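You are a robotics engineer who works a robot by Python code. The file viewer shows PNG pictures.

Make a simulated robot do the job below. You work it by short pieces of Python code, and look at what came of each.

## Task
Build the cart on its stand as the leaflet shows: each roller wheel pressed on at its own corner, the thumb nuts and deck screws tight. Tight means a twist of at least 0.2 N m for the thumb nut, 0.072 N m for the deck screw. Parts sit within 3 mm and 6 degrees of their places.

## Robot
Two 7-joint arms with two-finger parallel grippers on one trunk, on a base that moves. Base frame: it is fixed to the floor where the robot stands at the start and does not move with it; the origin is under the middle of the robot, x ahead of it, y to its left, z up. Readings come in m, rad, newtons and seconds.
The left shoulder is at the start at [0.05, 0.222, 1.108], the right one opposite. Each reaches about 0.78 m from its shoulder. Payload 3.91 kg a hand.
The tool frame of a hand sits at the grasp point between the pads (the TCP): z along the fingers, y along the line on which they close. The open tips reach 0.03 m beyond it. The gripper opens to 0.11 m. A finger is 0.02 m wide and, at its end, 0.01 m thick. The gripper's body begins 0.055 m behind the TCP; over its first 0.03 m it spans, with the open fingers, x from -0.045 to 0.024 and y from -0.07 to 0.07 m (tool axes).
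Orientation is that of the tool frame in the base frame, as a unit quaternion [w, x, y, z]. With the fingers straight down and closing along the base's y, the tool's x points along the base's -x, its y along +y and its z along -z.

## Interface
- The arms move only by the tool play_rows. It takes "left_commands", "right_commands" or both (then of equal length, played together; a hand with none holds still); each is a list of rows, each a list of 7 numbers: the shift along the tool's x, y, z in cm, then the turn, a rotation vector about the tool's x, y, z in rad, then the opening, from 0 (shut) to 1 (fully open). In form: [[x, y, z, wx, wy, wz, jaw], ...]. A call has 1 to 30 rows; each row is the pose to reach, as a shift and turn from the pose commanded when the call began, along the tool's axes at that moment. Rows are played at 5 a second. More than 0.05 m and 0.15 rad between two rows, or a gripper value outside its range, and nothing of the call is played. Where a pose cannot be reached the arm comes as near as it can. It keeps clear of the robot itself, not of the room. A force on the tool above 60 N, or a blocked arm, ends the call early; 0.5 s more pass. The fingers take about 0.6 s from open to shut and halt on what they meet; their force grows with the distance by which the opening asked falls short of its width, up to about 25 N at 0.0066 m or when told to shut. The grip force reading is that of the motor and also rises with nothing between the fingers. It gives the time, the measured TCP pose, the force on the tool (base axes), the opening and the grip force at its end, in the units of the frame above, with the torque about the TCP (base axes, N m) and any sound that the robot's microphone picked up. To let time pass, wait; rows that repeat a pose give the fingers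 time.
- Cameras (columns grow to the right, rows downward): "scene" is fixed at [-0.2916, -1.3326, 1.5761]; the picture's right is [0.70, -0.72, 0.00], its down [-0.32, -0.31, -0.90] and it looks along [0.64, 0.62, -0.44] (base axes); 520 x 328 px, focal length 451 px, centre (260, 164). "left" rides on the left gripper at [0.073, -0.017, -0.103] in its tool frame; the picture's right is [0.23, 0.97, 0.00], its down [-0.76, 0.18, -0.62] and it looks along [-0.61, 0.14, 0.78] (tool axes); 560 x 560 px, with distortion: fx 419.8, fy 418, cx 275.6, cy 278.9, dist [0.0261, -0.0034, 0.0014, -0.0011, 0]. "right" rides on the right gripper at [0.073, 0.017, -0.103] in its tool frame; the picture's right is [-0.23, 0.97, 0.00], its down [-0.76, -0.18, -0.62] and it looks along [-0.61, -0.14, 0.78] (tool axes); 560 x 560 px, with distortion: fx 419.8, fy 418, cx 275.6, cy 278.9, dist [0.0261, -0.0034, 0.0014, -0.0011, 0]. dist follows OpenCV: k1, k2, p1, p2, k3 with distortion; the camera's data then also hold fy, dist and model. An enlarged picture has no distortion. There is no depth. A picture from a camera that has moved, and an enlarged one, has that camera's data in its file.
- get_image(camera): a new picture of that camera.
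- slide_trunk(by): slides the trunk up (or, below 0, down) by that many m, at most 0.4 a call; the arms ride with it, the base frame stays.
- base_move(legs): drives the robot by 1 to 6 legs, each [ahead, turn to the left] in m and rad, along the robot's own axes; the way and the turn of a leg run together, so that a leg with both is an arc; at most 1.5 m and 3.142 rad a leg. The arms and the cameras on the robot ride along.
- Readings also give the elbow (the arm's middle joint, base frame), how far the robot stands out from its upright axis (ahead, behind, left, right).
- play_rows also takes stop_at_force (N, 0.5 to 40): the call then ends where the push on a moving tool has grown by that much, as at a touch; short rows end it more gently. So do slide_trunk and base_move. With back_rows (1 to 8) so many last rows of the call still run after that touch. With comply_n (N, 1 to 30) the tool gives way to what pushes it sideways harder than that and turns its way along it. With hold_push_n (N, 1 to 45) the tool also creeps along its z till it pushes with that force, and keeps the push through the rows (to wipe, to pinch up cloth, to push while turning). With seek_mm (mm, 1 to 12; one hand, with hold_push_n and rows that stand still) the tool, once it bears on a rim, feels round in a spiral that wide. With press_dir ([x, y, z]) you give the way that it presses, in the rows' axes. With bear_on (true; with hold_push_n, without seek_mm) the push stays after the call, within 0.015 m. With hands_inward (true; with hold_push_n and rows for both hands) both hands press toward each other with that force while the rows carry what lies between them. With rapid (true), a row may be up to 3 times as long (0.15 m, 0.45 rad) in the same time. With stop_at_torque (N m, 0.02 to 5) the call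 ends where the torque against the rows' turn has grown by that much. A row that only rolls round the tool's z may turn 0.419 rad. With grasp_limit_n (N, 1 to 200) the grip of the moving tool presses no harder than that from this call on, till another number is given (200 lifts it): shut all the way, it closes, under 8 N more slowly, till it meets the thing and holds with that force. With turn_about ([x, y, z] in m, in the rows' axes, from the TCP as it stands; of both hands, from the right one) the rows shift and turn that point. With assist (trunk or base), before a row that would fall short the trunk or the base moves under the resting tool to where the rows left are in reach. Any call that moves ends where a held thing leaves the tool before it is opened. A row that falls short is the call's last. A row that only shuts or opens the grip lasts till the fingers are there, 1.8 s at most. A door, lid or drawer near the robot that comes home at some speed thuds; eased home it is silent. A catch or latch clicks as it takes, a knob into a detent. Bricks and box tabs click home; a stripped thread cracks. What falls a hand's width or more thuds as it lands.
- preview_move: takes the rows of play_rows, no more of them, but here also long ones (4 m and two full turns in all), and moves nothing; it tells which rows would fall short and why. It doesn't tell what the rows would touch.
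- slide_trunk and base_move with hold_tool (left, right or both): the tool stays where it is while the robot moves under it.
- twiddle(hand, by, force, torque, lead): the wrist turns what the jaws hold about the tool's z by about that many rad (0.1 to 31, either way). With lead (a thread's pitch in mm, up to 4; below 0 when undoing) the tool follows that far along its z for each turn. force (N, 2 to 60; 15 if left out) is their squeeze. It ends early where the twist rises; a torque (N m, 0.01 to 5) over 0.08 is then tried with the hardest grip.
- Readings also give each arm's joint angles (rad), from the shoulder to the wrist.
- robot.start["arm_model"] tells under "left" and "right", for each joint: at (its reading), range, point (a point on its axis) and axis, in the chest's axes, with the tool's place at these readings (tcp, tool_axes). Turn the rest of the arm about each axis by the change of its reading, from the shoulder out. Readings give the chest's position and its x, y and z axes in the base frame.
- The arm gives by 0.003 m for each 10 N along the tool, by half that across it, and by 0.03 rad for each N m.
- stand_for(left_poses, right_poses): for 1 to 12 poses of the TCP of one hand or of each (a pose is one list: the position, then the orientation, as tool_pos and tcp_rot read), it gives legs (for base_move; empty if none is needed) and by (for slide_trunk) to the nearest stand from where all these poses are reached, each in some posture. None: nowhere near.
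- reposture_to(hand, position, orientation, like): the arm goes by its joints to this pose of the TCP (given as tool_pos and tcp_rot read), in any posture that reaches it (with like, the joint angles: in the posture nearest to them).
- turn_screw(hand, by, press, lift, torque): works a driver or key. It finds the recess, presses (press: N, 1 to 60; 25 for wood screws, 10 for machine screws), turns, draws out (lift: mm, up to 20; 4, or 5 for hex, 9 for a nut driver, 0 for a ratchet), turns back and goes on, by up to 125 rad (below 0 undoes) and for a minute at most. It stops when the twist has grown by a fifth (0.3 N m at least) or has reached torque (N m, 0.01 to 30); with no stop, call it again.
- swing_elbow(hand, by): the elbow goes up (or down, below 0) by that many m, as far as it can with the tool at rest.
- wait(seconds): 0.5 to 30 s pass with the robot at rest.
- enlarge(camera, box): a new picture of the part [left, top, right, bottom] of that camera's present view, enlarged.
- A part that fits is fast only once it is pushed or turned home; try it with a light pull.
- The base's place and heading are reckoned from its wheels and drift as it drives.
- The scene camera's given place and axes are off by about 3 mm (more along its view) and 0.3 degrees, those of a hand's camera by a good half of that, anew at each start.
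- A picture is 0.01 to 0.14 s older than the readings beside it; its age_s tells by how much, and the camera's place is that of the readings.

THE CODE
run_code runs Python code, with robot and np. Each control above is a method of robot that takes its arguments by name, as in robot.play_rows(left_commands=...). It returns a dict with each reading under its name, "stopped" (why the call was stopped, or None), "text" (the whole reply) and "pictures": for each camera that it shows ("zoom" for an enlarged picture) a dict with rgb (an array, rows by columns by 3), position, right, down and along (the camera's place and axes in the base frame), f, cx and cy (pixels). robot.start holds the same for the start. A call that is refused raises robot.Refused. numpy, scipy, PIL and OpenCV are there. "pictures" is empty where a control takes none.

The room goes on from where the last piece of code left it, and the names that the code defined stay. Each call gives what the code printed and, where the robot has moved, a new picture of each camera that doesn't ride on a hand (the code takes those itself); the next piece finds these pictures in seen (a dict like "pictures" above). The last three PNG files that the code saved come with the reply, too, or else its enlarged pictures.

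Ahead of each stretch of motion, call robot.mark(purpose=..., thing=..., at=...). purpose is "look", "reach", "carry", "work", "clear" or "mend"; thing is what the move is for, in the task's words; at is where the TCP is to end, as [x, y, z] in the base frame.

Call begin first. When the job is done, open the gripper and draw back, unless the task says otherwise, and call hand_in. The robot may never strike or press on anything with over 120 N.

Request:
begin()

```text
The code runs in /workdir/runs/start0.
time: 0.0
left_tool_pos: [0.3956, 0.0839, 1.2016]
left_tcp_rot: [0.0, -0.001, 1.0, -0.001]
left_ft_force: [0.4, -0.4, 1.4]
left_torque: [0.02, 0.0, -0.01]
left_finger_gap: 0.1099
left_finger_force: 0.0
left_joint angles: [2.128, 0.393, -1.375, 1.435, -1.07, 2.011, -1.93]
left_elbow: [0.2893, 0.3177, 1.2597]
right_tool_pos: [0.2985, -0.2706, 1.1564]
right_tcp_rot: [0.0, 0.001, 1.0, 0.001]
right_ft_force: [0.1, -0.5, 0.0]
right_torque: [0.0, -0.03, 0.03]
right_finger_gap: 0.1102
right_finger_force: 0.0
right_joint angles: [-0.051, 2.243, 0.611, 2.009, -0.737, 1.676, -2.423]
right_elbow: [0.0776, -0.4458, 1.3006]
trunk travel left (down, up): [-0.35, 0.132]
robot x, y, heading: [0.0007, 0.004, -0.001]
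stands out: [0.44, 0.293, 0.385, 0.523]
chest position: [0.0, 0.0002, 1.1078]
chest axes: [[1.0, 0.0, 0.0], [0.0, 1.0, 0.0], [0.0, 0.0, 1.0]]
at 0 s; pictures: scene
```

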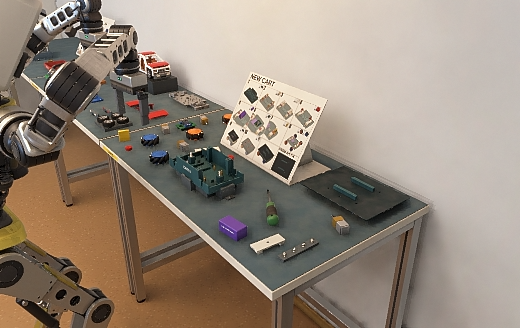

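```python
import numpy as np, cv2, json
from PIL import Image
print(robot.start.keys())
print(robot.start['arm_model'])
def save(p,name,scale=1):
    im=Image.fromarray(np.asarray(p['rgb']).astype(np.uint8))
    if scale!=1: im=im.resize((int(im.width*scale),int(im.height*scale)),Image.LANCZOS)
    im.save(name)
r=robot.enlarge(camera='scene',box=[215,60,335,190])
z=r['pictures']['zoom']; print({k:v for k,v in z.items() if k!='rgb'}, z['rgb'].shape)
save(z,'leaf.png')
l=robot.get_image(camera='left'); save(l['pictures']['left'],'l.png'); print({k:v for k,v in l['pictures']['left'].items() if k!='rgb'})
l=robot.get_image(camera='right'); save(l['pictures']['right'],'r.png')
```

```text
dict_keys(['stopped', 'text', 'time', 'left_tool_pos', 'left_tcp_rot', 'left_ft_force', 'left_torque', 'left_finger_gap', 'left_finger_force', 'left_joint angles', 'left_elbow', 'right_tool_pos', 'right_tcp_rot', 'right_ft_force', 'right_torque', 'right_finger_gap', 'right_finger_force', 'right_joint angles', 'right_elbow', 'trunk travel left (down, up)', 'robot x, y, heading', 'stands out', 'chest position', 'chest axes', 'pictures', 'arm_model'])
{'left': {'at': [2.12703, 0.39218, -1.37497, 1.43501, -1.07024, 2.00992, -1.93033], 'range': [[-1.15192, 2.96706], [-0.40143, 2.56563], [-2.56563, 2.56563], [0.03491, 2.51327], [-2.86234, 2.86234], [-2.00713, 2.00713], [-3.00197, 3.00197]], 'point': [[0.05, 0.1578, 0.0], [0.05, 0.2222, 0.0], [0.1201, 0.2564, 0.0436], [0.2879, 0.3178, 0.1525], [0.3323, 0.2499, 0.2004], [0.3949, 0.0841, 0.2838], [0.3949, 0.0841, 0.2288]], 'axis': [[0.0, -1.0, 0.0], [-0.528, 0.0, 0.8492], [-0.7848, -0.3821, -0.488], [0.5811, -0.1799, -0.7937], [-0.3197, 0.8464, -0.4259], [0.9355, 0.3535, 0.0001], [-0.0004, 0.0007, 1.0]], 'slides': [False, False, False, False, False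, False, False], 'tcp': [0.395, 0.084, 0.0938], 'tool_axes': [[-1.0, -0.0017, -0.0004], [-0.0017, 1.0, -0.0007], [0.0004, -0.0007, -1.0]]}, 'right': {'at': [-0.04992, 2.2431, 0.60999, 2.00922, -0.7374, 1.67464, -2.42234], 'range': [[-1.15192, 2.96706], [-0.40143, 2.56563], [-2.56563, 2.56563], [0.03491, 2.51327], [-2.86234, 2.86234], [-2.00713, 2.00713], [-3.00197, 3.00197]], 'point': [[0.05, -0.1578, 0.0], [0.05, -0.2222, 0.0], [0.0528, -0.2921, 0.0555], [0.0761, -0.448, 0.1932], [0.1527, -0.3987, 0.2176], [0.2993, -0.2704, 0.238], [0.2993, -0.2703, 0.183]], 'axis': [[0.0, -1.0, 0.0], [-0.9988, 0.0, 0.0499], [0.0311, -0.7824, 0.622], [-0.5402, 0.5104, 0.6691], [0.7482, 0.6552, 0.1042], [-0.6589, 0.7523, 0.0005], [0.0001, 0.0007, -1.0]], 'slides': [False, False, False, False, False, False, False], 'tcp': [0.2993, -0.2702, 0.048], 'tool_axes': [[-1.0, -0.0001, -0.0001], [-0.0001, 1.0, 0.0007], [0.0001, 0.0007, -1.0]]}}
{'position': array([-0.2916, -1.3326,  1.5761]), 'right': array([ 0.6963, -0.7178,  0.    ]), 'down': array([-0.3187, -0.3092, -0.896 ]), 'along': array([ 0.6431,  0.6239, -0.444 ]), 'f': 1136.9, 'cx': 222.2, 'cy': 262.4, 'age_s': 0.109} (328, 520, 3)
{'position': array([0.3242, 0.0679, 1.3063]), 'right': array([-0.2273,  0.9739, -0.0013]), 'down': array([0.7611, 0.1784, 0.6235]), 'along': array([ 0.6074,  0.1407, -0.7818]), 'f': 419.8, 'cx': 275.6, 'cy': 278.9, 'fy': 418.0, 'dist': array([ 0.0261, -0.0034,  0.0014, -0.0011,  0.    ]), 'model': 'radial', 'age_s': 0.131}
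at 0 s; pictures: leaf.png, l.png, r.png
```

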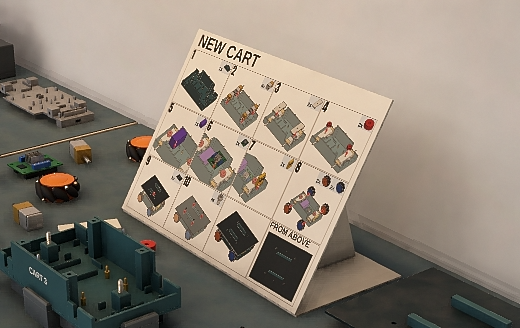

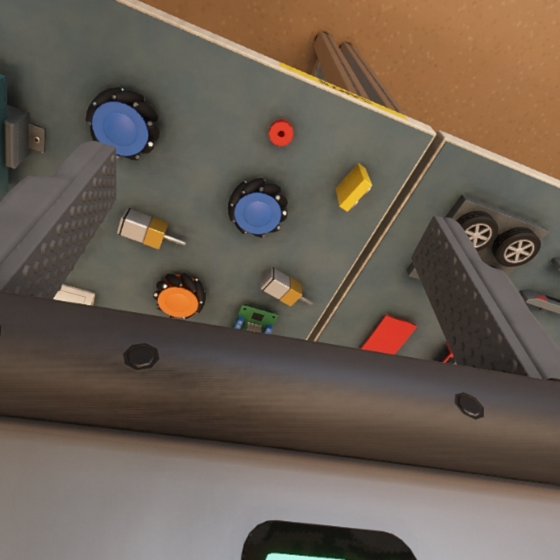

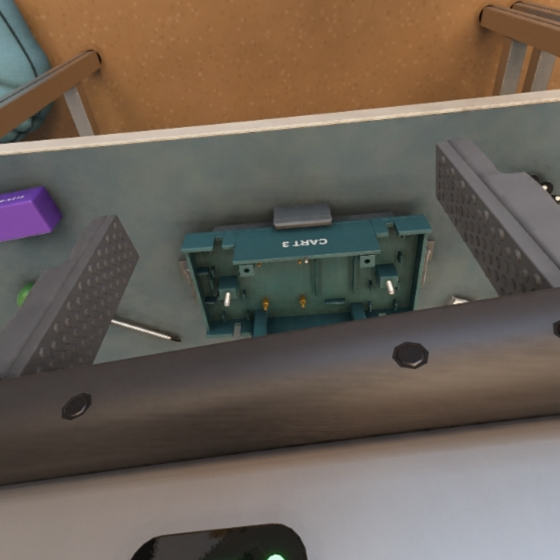

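```python
def zoom(cam,box,name=None,scale=1):
    z=robot.enlarge(camera=cam,box=[int(b) for b in box])['pictures']['zoom']
    if name: save(z,name,scale)
    return z
z1=zoom('scene',[228,68,314,122],'a.png',2)
z2=zoom('scene',[218,100,304,154],'b.png',2)
z3=zoom('scene',[218,132,304,186],'c.png',2)
print(z1['f'],z1['rgb'].shape)
```

```text
2724.5 (328, 520, 3)
at 0 s; pictures: a.png, b.png, c.png
```

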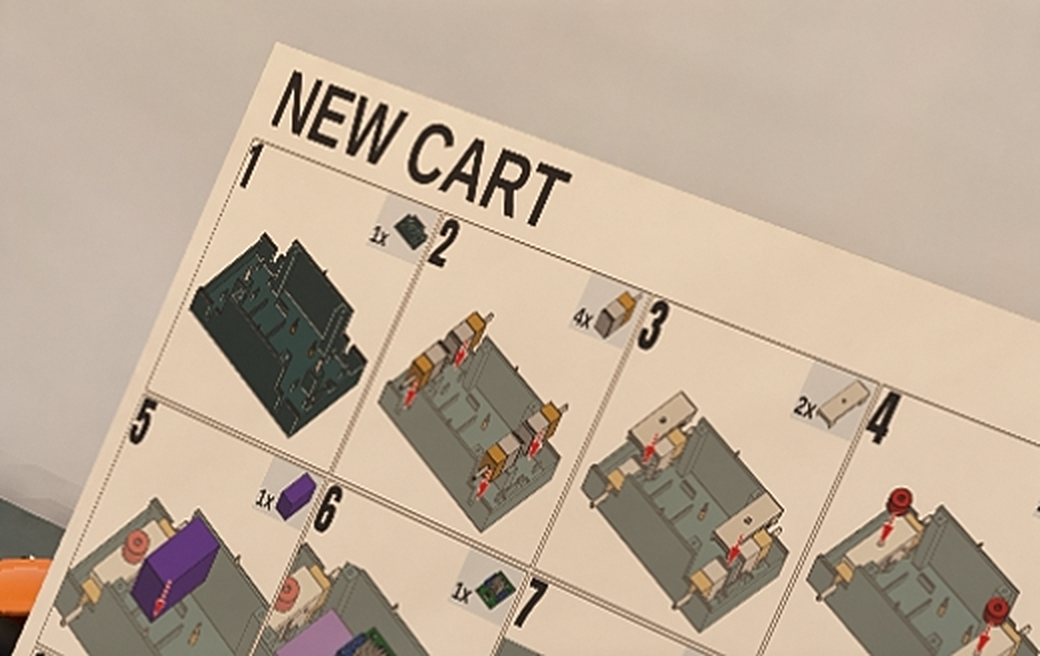

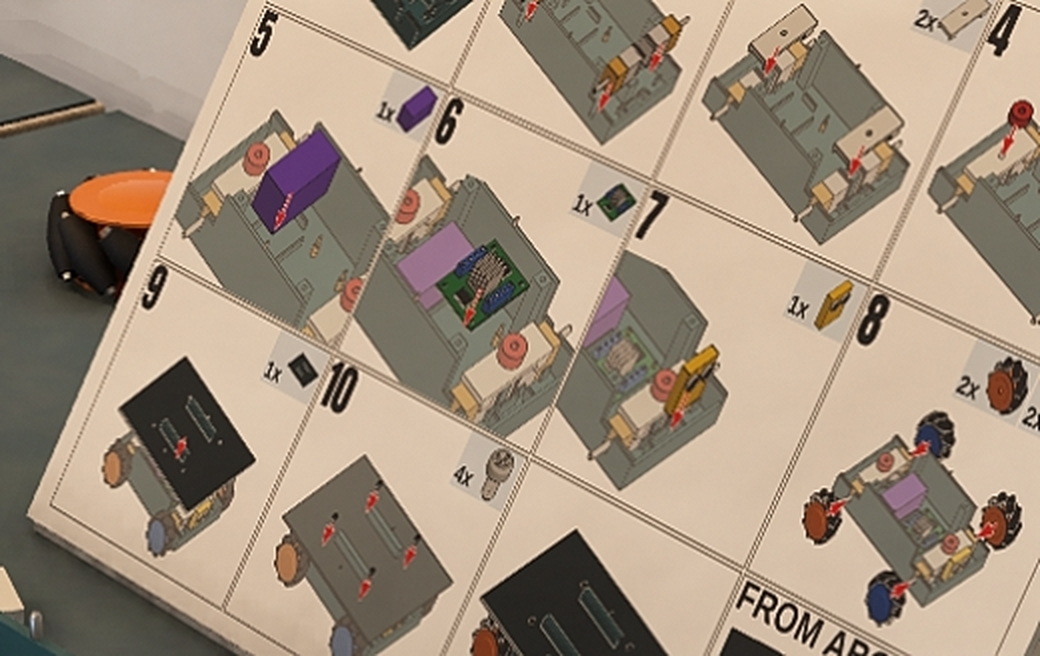

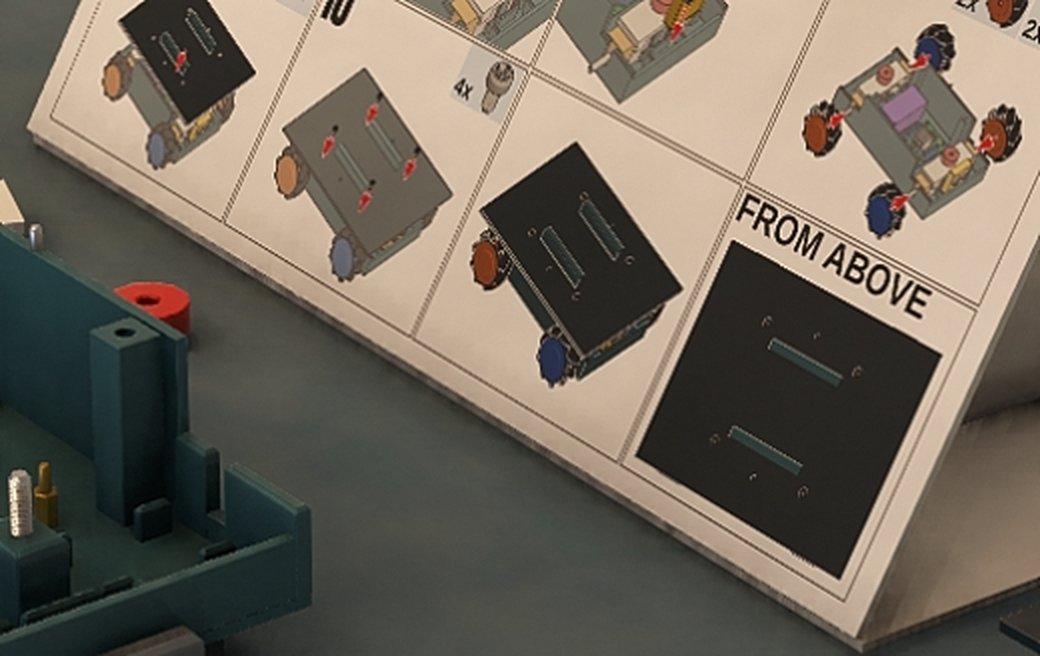

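```python
z1=zoom('scene',[165,142,251,196],'a.png',2)
z2=zoom('scene',[110,105,196,159+10],'b.png',2)
z3=zoom('scene',[160,105,246,159],'c.png',2)
```

```text
at 0 s; pictures: a.png, b.png, c.png
```

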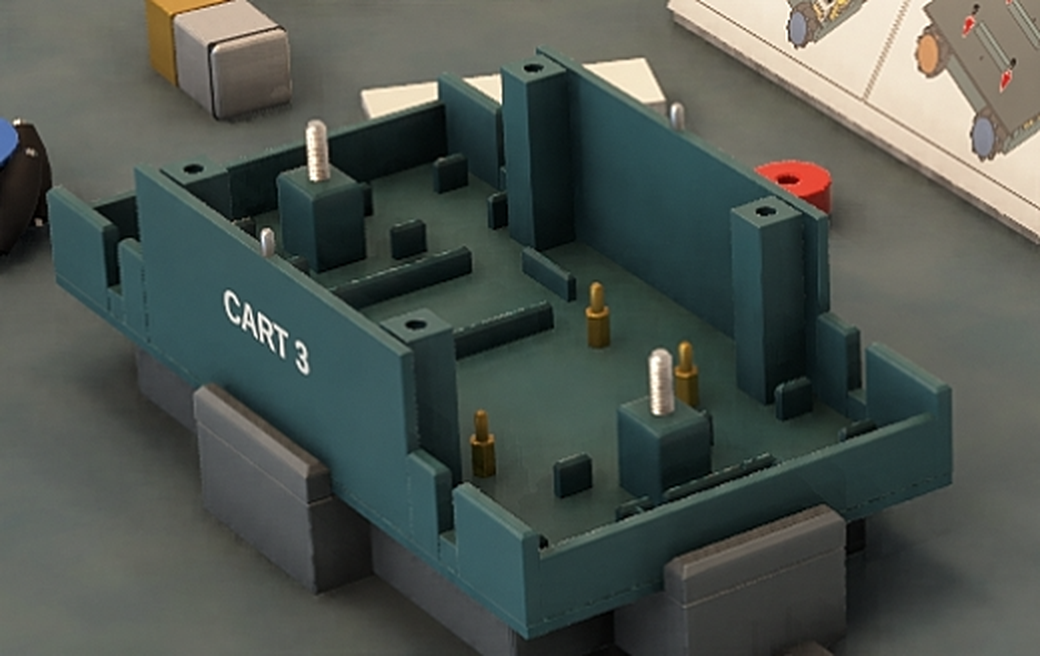

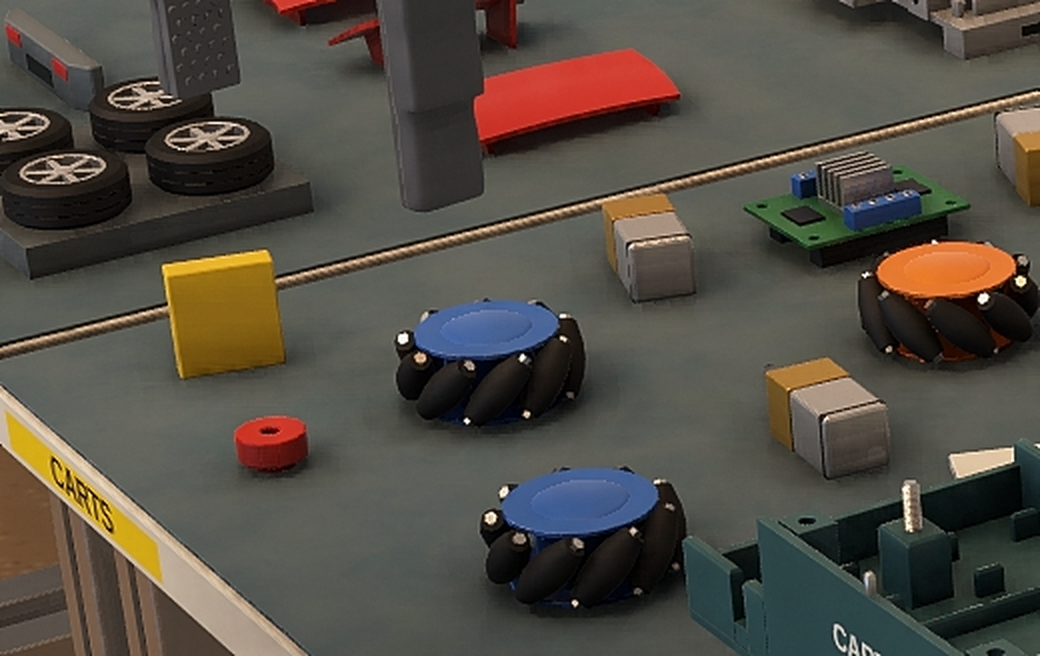

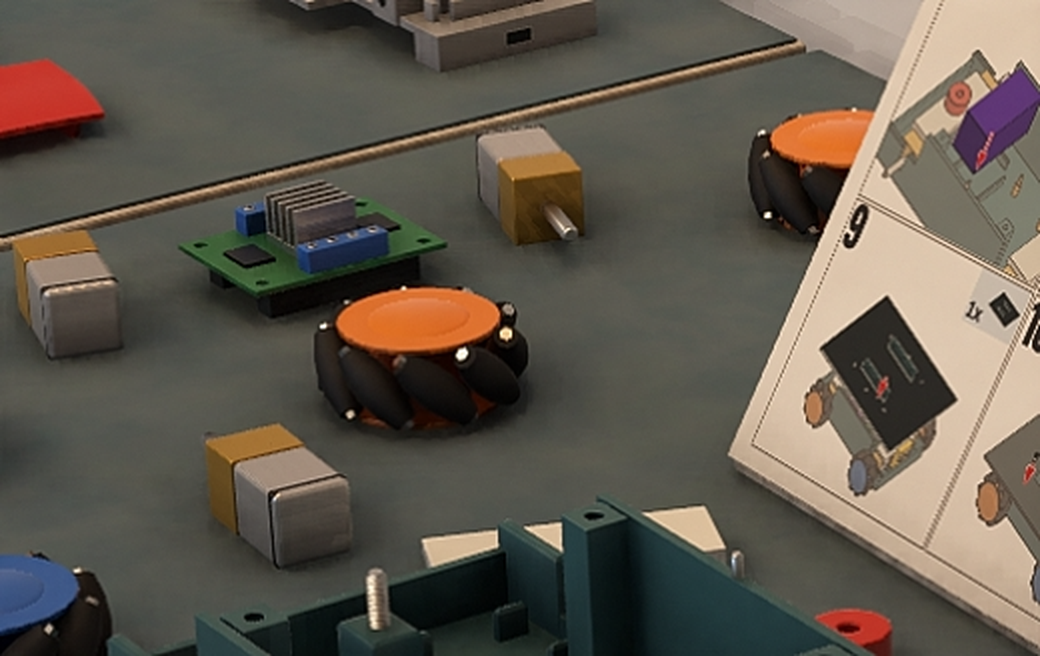

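```python
z1=zoom('scene',[210,195,296,260],'a.png',2)
z2=zoom('scene',[265,205,360,270],'b.png',2)
z3=zoom('scene',[295,160,415,236],'c.png',2)
```

```text
at 0 s; pictures: a.png, b.png, c.png
```

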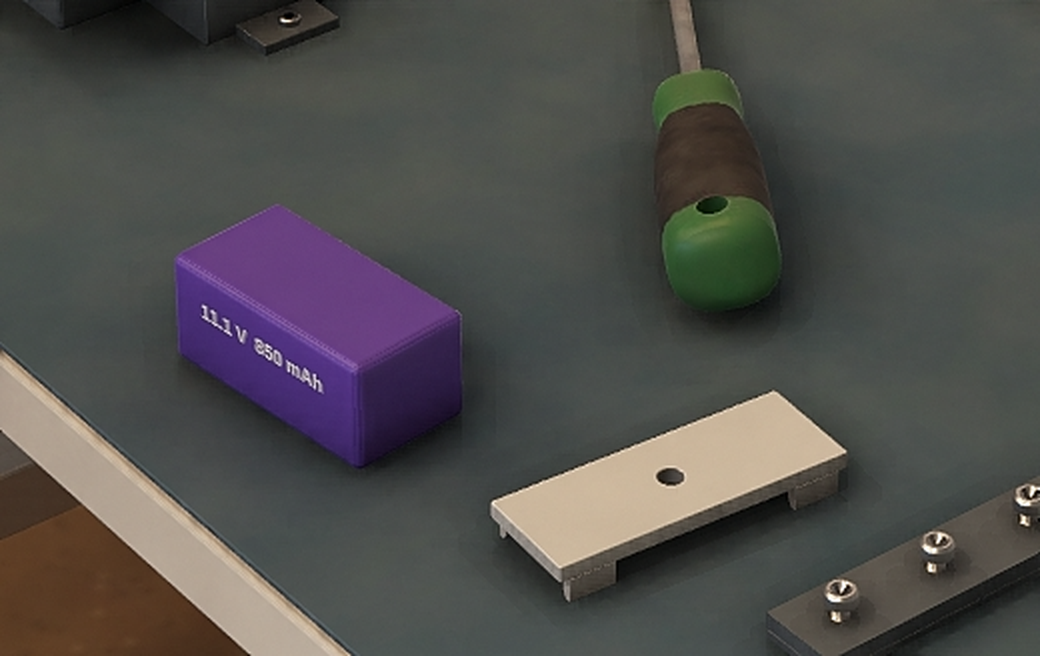

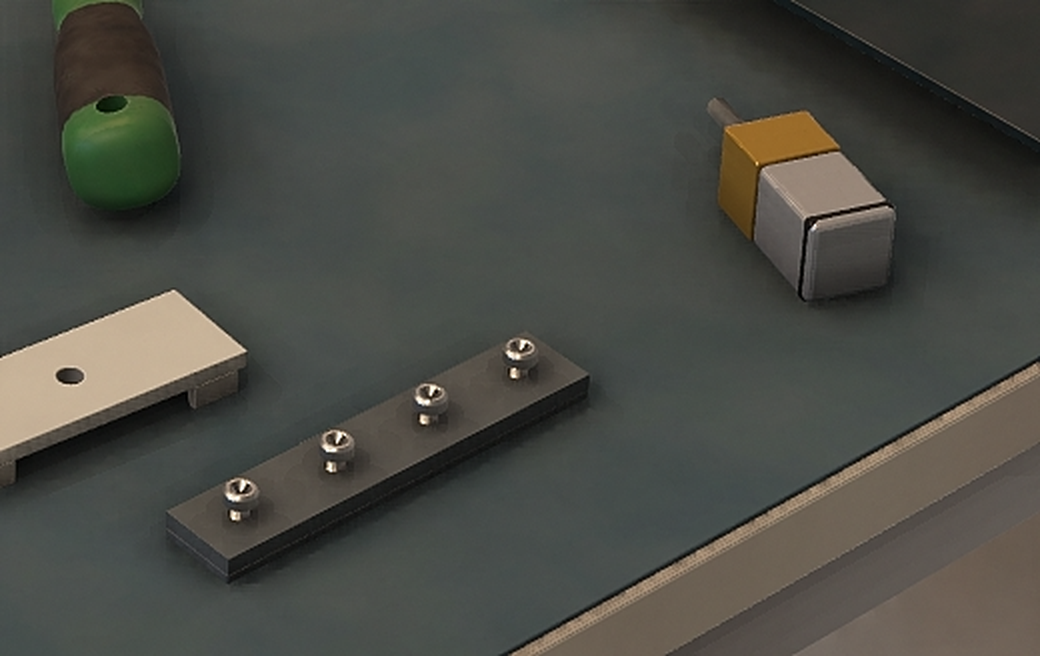

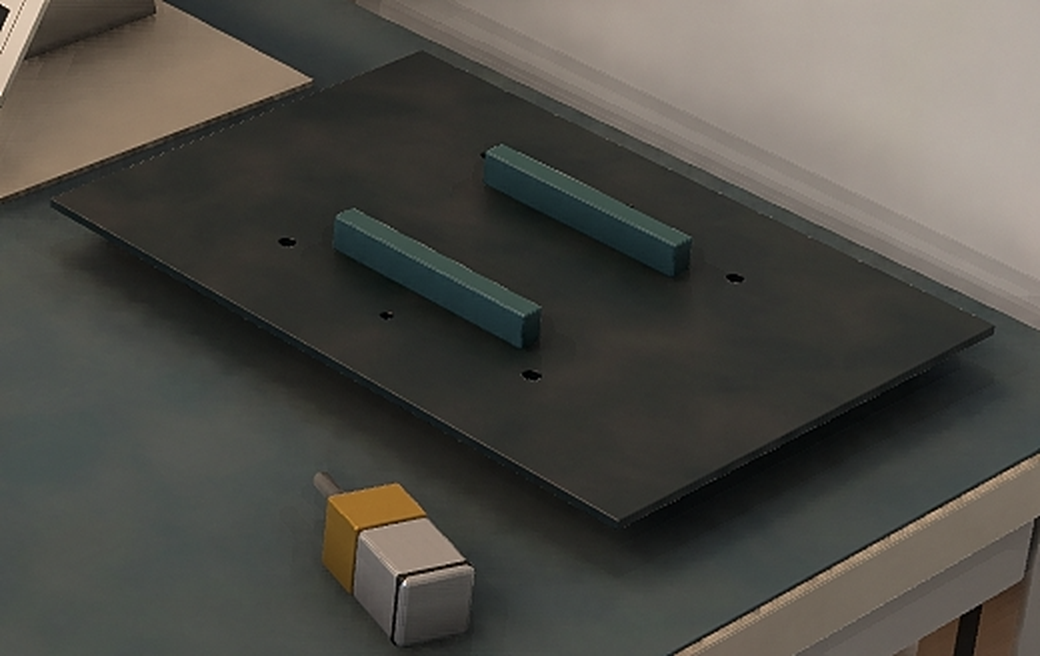

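```python
from scipy.spatial.transform import Rotation as Rot
def camR(p):
    R=np.array([p['right'],p['down'],p['along']],float).T
    U,S,Vt=np.linalg.svd(R); return U@Vt
def Kof(p): return np.array([[p['f'],0,p['cx']],[0,p.get('fy',p['f']),p['cy']],[0,0,1.]])
def ray(p,u,v):
    if 'dist' in p and p['dist'] is not None:
        x,y=cv2.undistortPoints(np.array([[[u,v]]],float),Kof(p),np.array(p['dist'],float))[0,0]
    else:
        x=(u-p['cx'])/p['f']; y=(v-p['cy'])/p.get('fy',p['f'])
    d=camR(p)@np.array([x,y,1.]); return np.array(p['position'],float), d/np.linalg.norm(d)
def onz(p,u,v,z):
    o,d=ray(p,u,v); return o+d*(z-o[2])/d[2]
def proj(p,X):
    X=np.atleast_2d(X); c=(X-np.array(p['position']))@camR(p)
    if 'dist' in p and p['dist'] is not None:
        return cv2.projectPoints(c.astype(float),np.zeros(3),np.zeros(3),Kof(p),np.array(p['dist'],float))[0][:,0]
    return np.c_[c[:,0]/c[:,2]*p['f']+p['cx'], c[:,1]/c[:,2]*p.get('fy',p['f'])+p['cy']]
def tri(obs):
    A=np.zeros((3,3));b=np.zeros(3);rs=[]
    for p,u,v in obs:
        o,d=ray(p,u,v);M=np.eye(3)-np.outer(d,d);A+=M;b+=M@o;rs.append((o,M))
    X=np.linalg.solve(A,b); return X,[round(float(np.linalg.norm(M@(X-o)))*1000,2) for o,M in rs]
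def mosaic(cam,box,tw,th,n=1):
    # returns picture dict for the box at the zoom of tile size
    l,t,r,b=box; tiles=[]
    for y in range(t,b,th-4):
        for x in range(l,r,tw-4):
            acc=None
            for i in range(n):
                z=zoom(cam,[x,y,x+tw,y+th]); a=z['rgb'].astype(float); acc=a if acc is None else acc+a
            z=dict(z); z['rgb']=acc/n; tiles.append(z)
    f=tiles[0]['f']; cx=tiles[0]['cx']; cy=tiles[0]['cy']
    W=int(max(cx-z['cx']+z['rgb'].shape[1] for z in tiles))+1; H=int(max(cy-z['cy']+z['rgb'].shape[0] for z in tiles))+1
    acc=np.zeros((H,W,3)); wt=np.zeros((H,W))
    for z in tiles:
        s=f/z['f']
        M=np.array([[s,0,cx-z['cx']*s],[0,s,cy-z['cy']*s]])
        m=np.zeros(z['rgb'].shape[:2]); m[2:-2,2:-2]=1
        m=cv2.warpAffine(m,M,(W,H)); m=(m>0.99)*1.0
        acc+=cv2.warpAffine(z['rgb'],M,(W,H),flags=cv2.INTER_CUBIC)*m[...,None]; wt+=m
    out=dict(tiles[0]); out['rgb']=np.clip(acc/np.maximum(wt,1e-6)[...,None],0,255).astype(np.uint8); return out
LM=mosaic('scene',[215,64,335,190],86,54,n=2)
print(LM['rgb'].shape,LM['f'],LM['cx'],LM['cy']); save(LM,'a.png')
```

```text
(933, 1016, 3) 2724.5 272.1 605.4
at 0 s; pictures: a.png
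```

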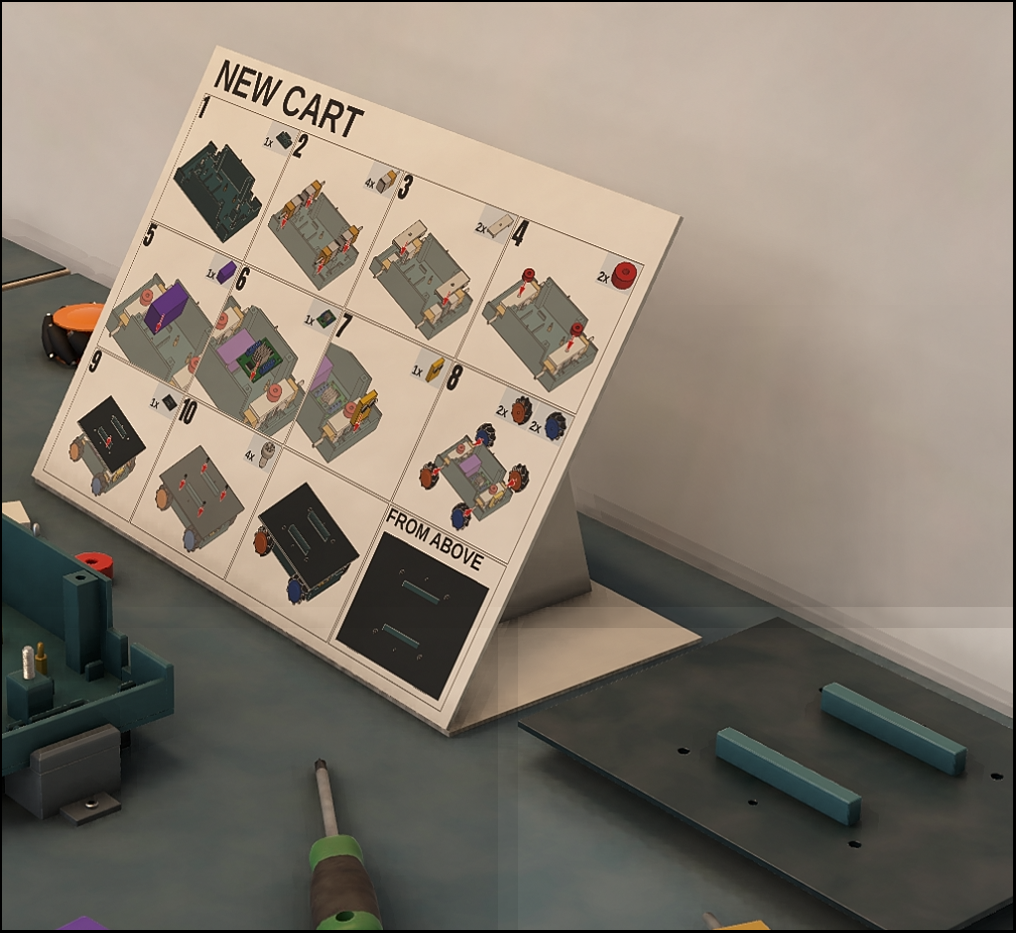

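```python
src=np.float32([[217,45],[681,216],[446,730],[33,475]])
W,H=2400,1800
Hm=cv2.getPerspectiveTransform(src,np.float32([[0,0],[W,0],[W,H],[0,H]]))
LR=cv2.warpPerspective(LM['rgb'],Hm,(W,H),flags=cv2.INTER_CUBIC)
Image.fromarray(LR[180:760,40:1220]).save('a.png')
Image.fromarray(LR[180:760,1180:2380]).save('b.png')
Image.fromarray(LR[700:1290,40:1220]).save('c.png')
```

```text
at 0 s; pictures: a.png, b.png, c.png
```

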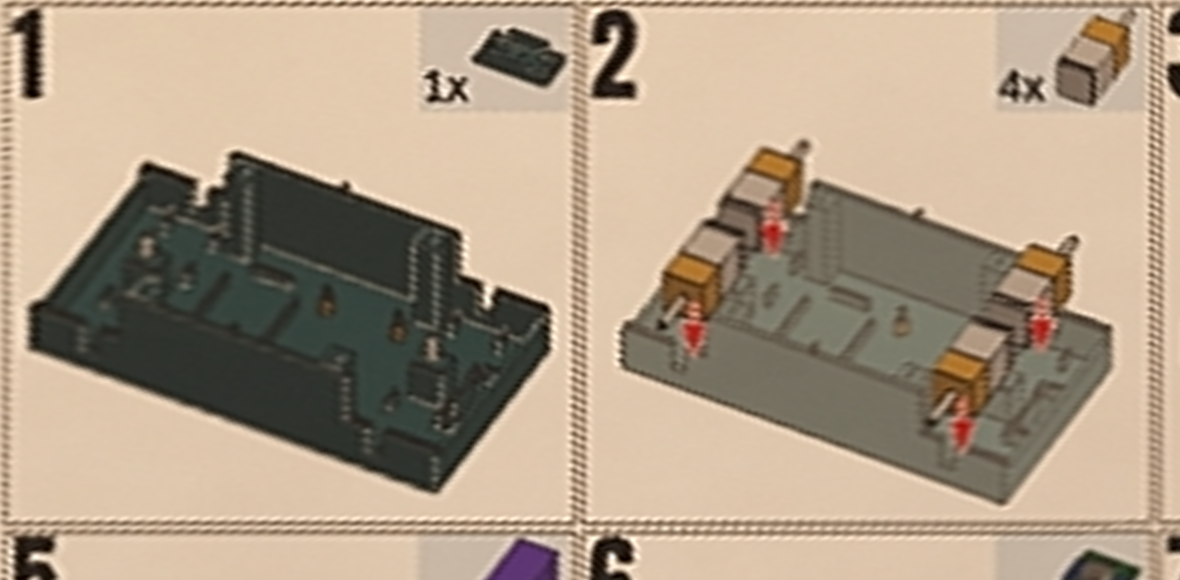

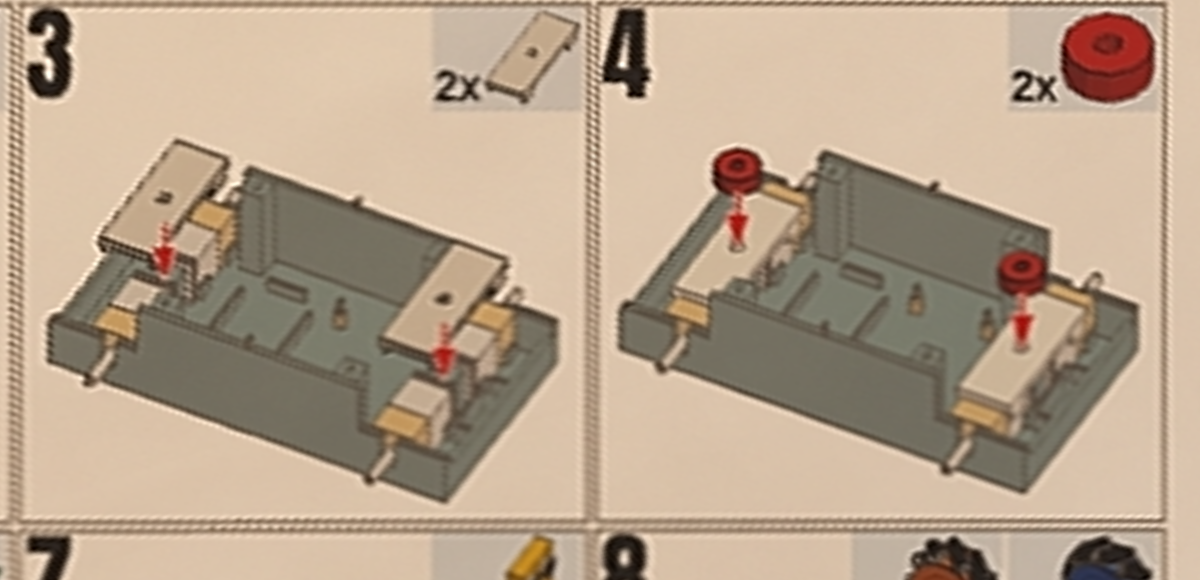

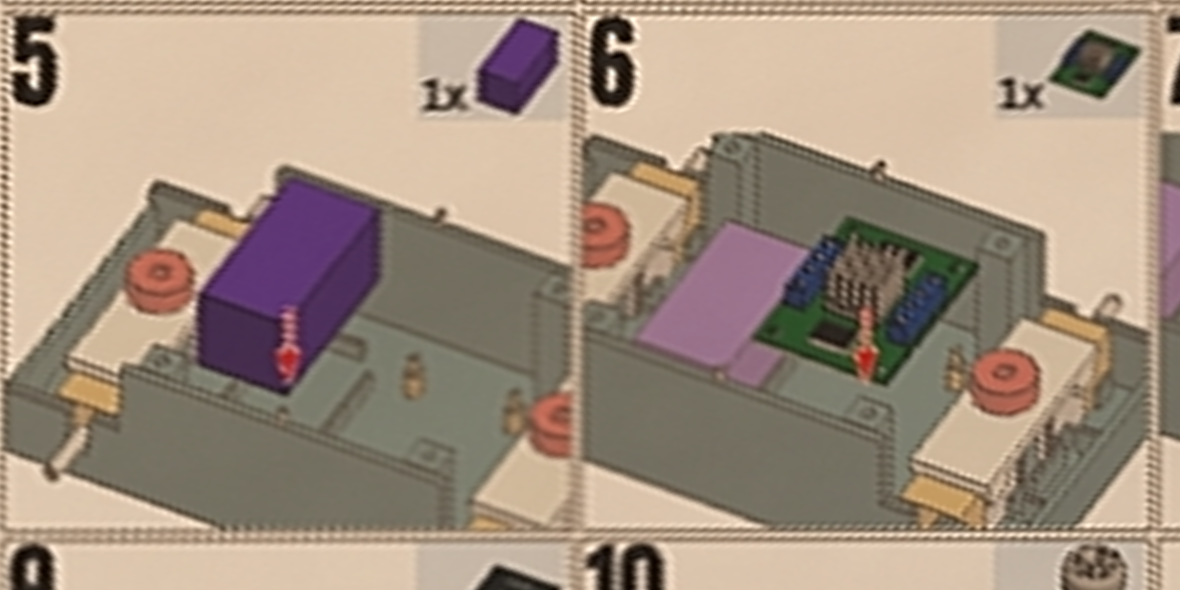

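```python
Image.fromarray(LR[700:1290,1180:2380]).save('a.png')
Image.fromarray(LR[1220:1800,40:1220]).save('b.png')
Image.fromarray(LR[1220:1800,1180:2380]).save('c.png')
```

```text
at 0 s; pictures: a.png, b.png, c.png
```

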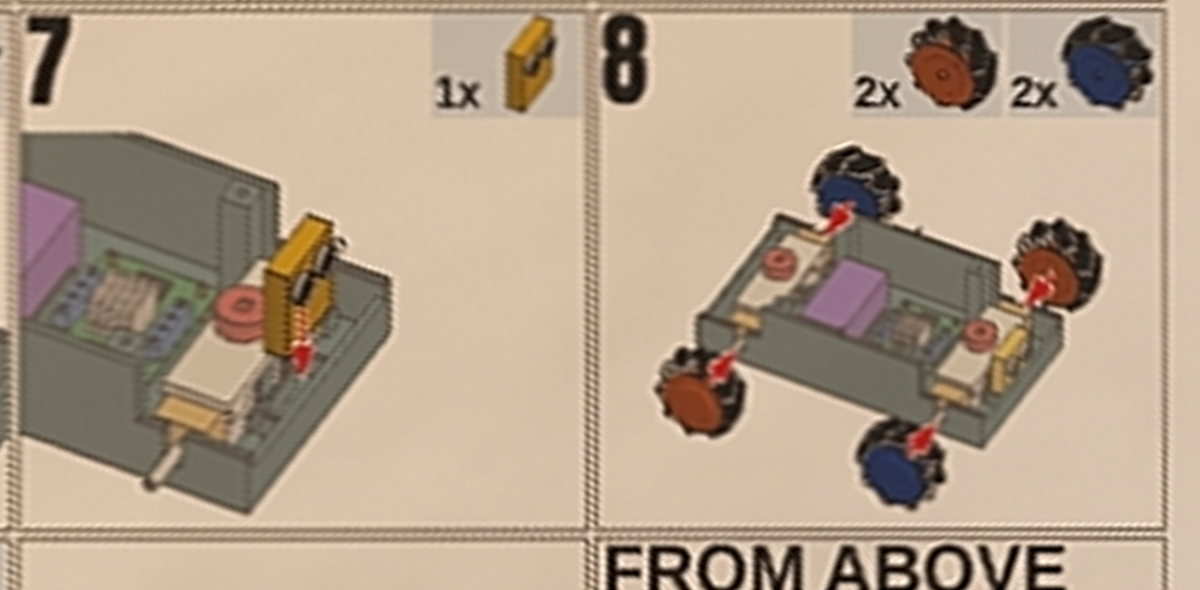

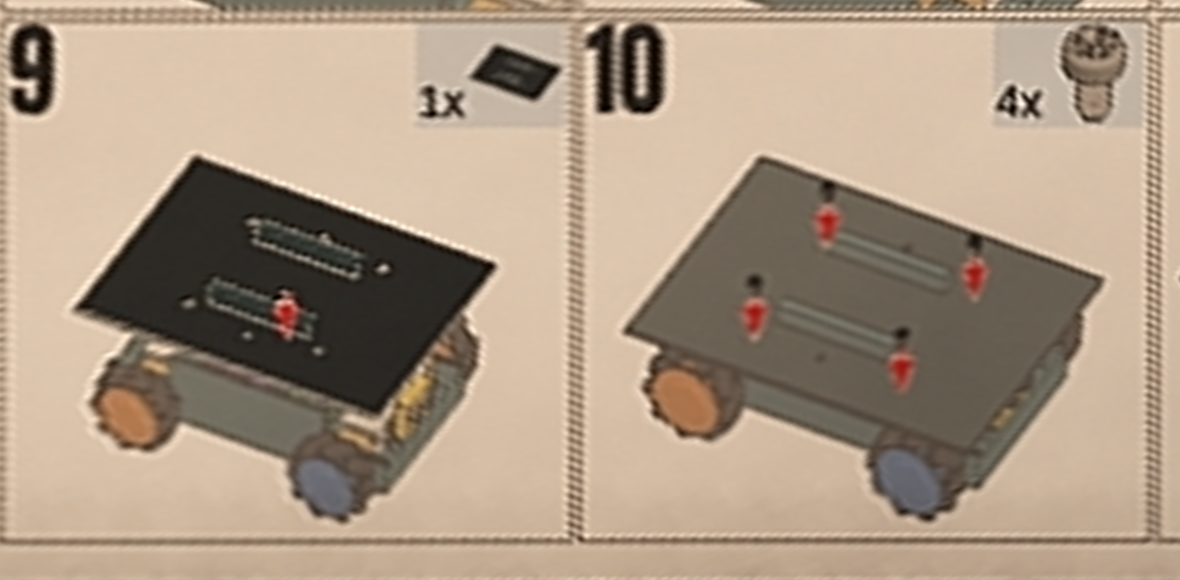

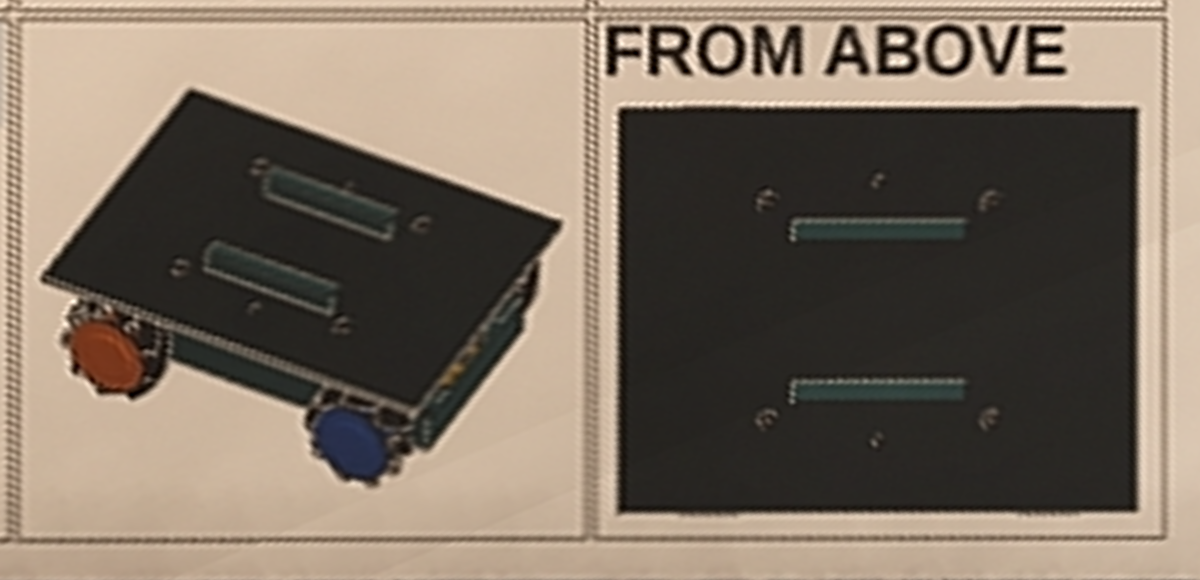

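```python
R0=mosaic('right',[170,180,450,350],94,94)
print(R0['rgb'].shape,R0['f']); save(R0,'a.png')
L0=mosaic('left',[0,70,400,350],140,140)
print(L0['rgb'].shape,L0['f']); save(L0,'b.png')
S0=mosaic('scene',[110,100,440,310],86,54)
print(S0['rgb'].shape,S0['f']); save(S0,'c.png')
```

```text
(1097, 2159, 3) 2490.9
(1649, 1641, 3) 1683.0
Traceback (most recent call last):
  File "code8", line 6, in <module>
    S0=mosaic('scene',[110,100,440,310],86,54)
  File "code5", line 32, in mosaic
    z=zoom(cam,[x,y,x+tw,y+th]); a=z['rgb'].astype(float); acc=a if acc is None else acc+a
  File "code2", line 3, in zoom
    z=robot.enlarge(camera=cam,box=[int(b) for b in box])['pictures']['zoom']
      ~~~~~~~~~~~~~^^^^^^^^^^^^^^^^^^^^^^^^^^^^^^^^^^^^^^
Refused: 524 is not a number from 0 to 520
at 0 s; pictures: b.png
```

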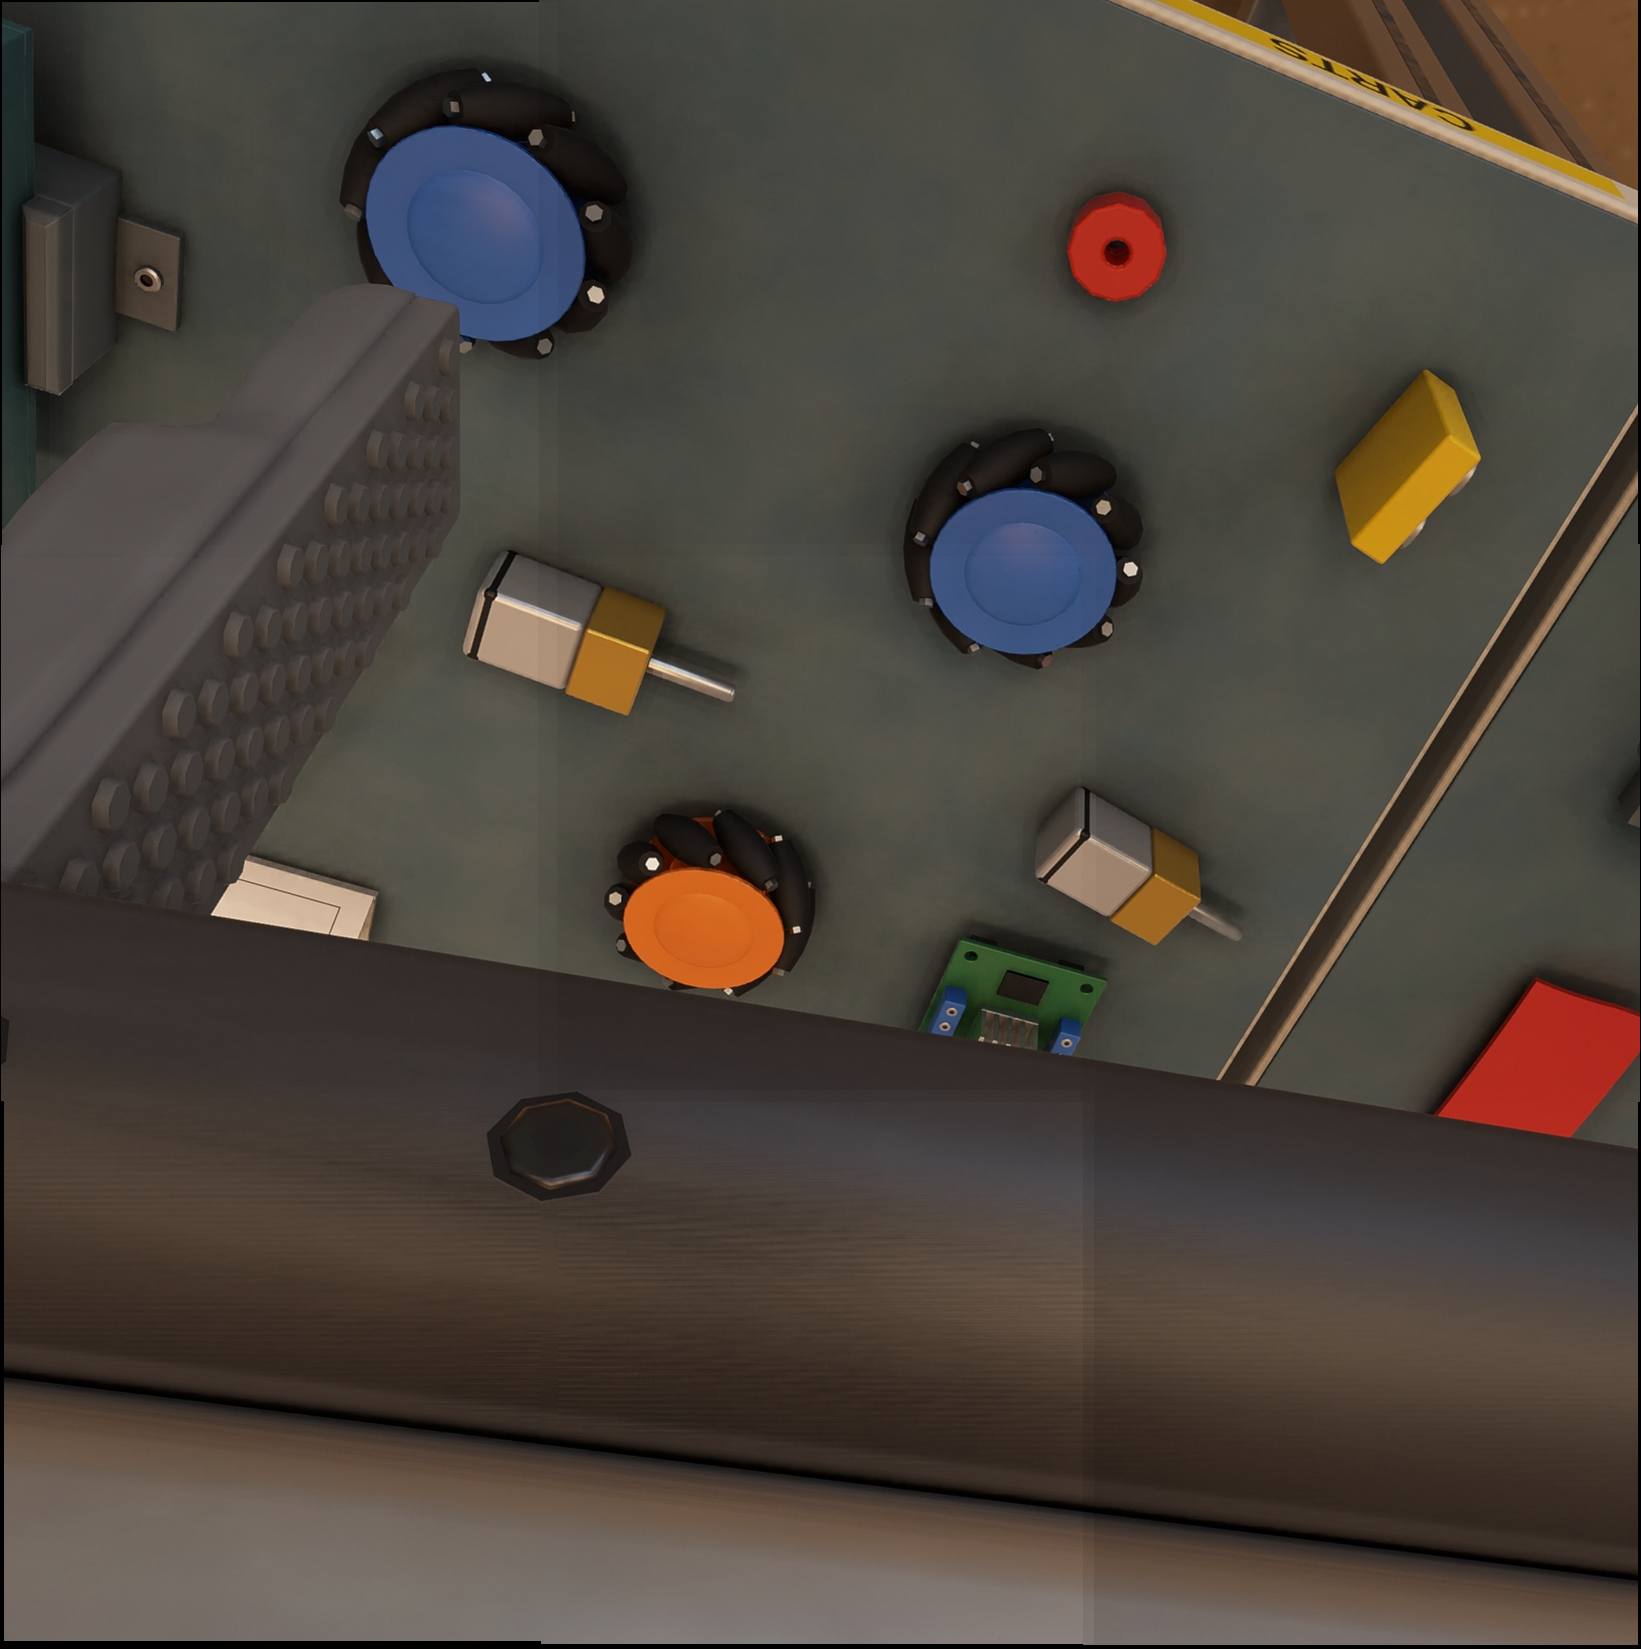

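```python
def mosaic(cam,box,tw=None,th=None,n=1):
    Wc,Hc=(520,328) if cam=='scene' else (560,560)
    if tw is None: tw,th=(86,54) if cam=='scene' else (94,94)
    if th is None: th=tw
    l,t,r,b=[int(v) for v in box]; l=max(l,0);t=max(t,0);r=min(r,Wc);b=min(b,Hc); tiles=[]
    def starts(a,b,w,M):
        if b-a<=w: return [int(min(max((a+b-w)//2,0),M-w))]
        k=int(np.ceil((b-a-w)/(w-8)))+1
        return [int(round(v)) for v in np.linspace(a,b-w,k)]
    for y in starts(t,b,th,Hc):
        for x in starts(l,r,tw,Wc):
            acc=None
            for i in range(n):
                z=zoom(cam,[x,y,x+tw,y+th]); a=z['rgb'].astype(float); acc=a if acc is None else acc+a
            z=dict(z); z['rgb']=acc/n; tiles.append(z)
    f=tiles[0]['f']
    cx=max(z['cx']*f/z['f'] for z in tiles); cy=max(z['cy']*f/z['f'] for z in tiles)
    W=int(max(cx+(-z['cx']+z['rgb'].shape[1])*f/z['f'] for z in tiles))+1; H=int(max(cy+(-z['cy']+z['rgb'].shape[0])*f/z['f'] for z in tiles))+1
    acc=np.zeros((H,W,3)); wt=np.zeros((H,W))
    for z in tiles:
        s=f/z['f']
        M=np.array([[s,0,cx-z['cx']*s],[0,s,cy-z['cy']*s]])
        m=np.zeros(z['rgb'].shape[:2]); m[2:-2,2:-2]=1
        m=cv2.warpAffine(m,M,(W,H)); m=(m>0.99)*1.0
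        acc+=cv2.warpAffine(z['rgb'],M,(W,H),flags=cv2.INTER_CUBIC)*m[...,None]; wt+=m
    out=dict(tiles[0]); out['cx']=cx; out['cy']=cy; out['rgb']=np.clip(acc/np.maximum(wt,1e-6)[...,None],0,255).astype(np.uint8); return out
def view(p,name,box=None,scale=1,gam=1.0,pts=None,lines=None,grid=True):
    im=p['rgb']
    if box is None: box=[0,0,im.shape[1],im.shape[0]]
    l,t,r,b=[int(v) for v in box]
    M=np.array([[scale,0,-l*scale+(scale-1)/2],[0,scale,-t*scale+(scale-1)/2]],float)
    im=cv2.warpAffine(np.ascontiguousarray(im).astype(np.uint8),M,(int((r-l)*scale),int((b-t)*scale)),flags=cv2.INTER_CUBIC if scale>=1 else cv2.INTER_AREA)
    if gam!=1: im=(255*(im/255.)**gam).astype(np.uint8)
    im=np.ascontiguousarray(im)
    T=lambda q:(int(round((M[0,0]*q[0]+M[0,2])*16)),int(round((M[1,1]*q[1]+M[1,2])*16)))
    if grid:
        st=100 if scale<=1.5 else (50 if scale<=3 else 20)
        for x in range((l//st+1)*st,r,st):
            X=int(M[0,0]*x+M[0,2]); cv2.line(im,(X,0),(X,8),(255,255,0),1); cv2.putText(im,str(x),(X-14,20),0,0.38,(255,255,0),1)
        for y in range((t//st+1)*st,b,st):
            Y=int(M[1,1]*y+M[1,2]); cv2.line(im,(0,Y),(8,Y),(255,255,0),1); cv2.putText(im,str(y),(10,Y+4),0,0.38,(255,255,0),1)
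    if pts is not None:
        for q in proj(p,np.array(pts)):
            if np.abs(q).max()<1e5: cv2.circle(im,T(q),40,(255,0,255),1,cv2.LINE_AA,4)
    if lines is not None:
        for L in lines:
            q=proj(p,np.array(L))
            for a,c in zip(q[:-1],q[1:]):
                if max(np.abs(a).max(),np.abs(c).max())<1e5: cv2.line(im,T(a),T(c),(255,0,255),1,cv2.LINE_AA,4)
    Image.fromarray(im).save(name)
R0=mosaic('right',[170,180,450,350])
view(R0,'a.png',gam=0.7)
S0=mosaic('scene',[110,100,440,310])
print(S0['rgb'].shape,R0['rgb'].shape); view(S0,'c.png',gam=0.8)
```

```text
(1272, 1996, 3) (1013, 1661, 3)
at 0 s; pictures: a.png, c.png
```

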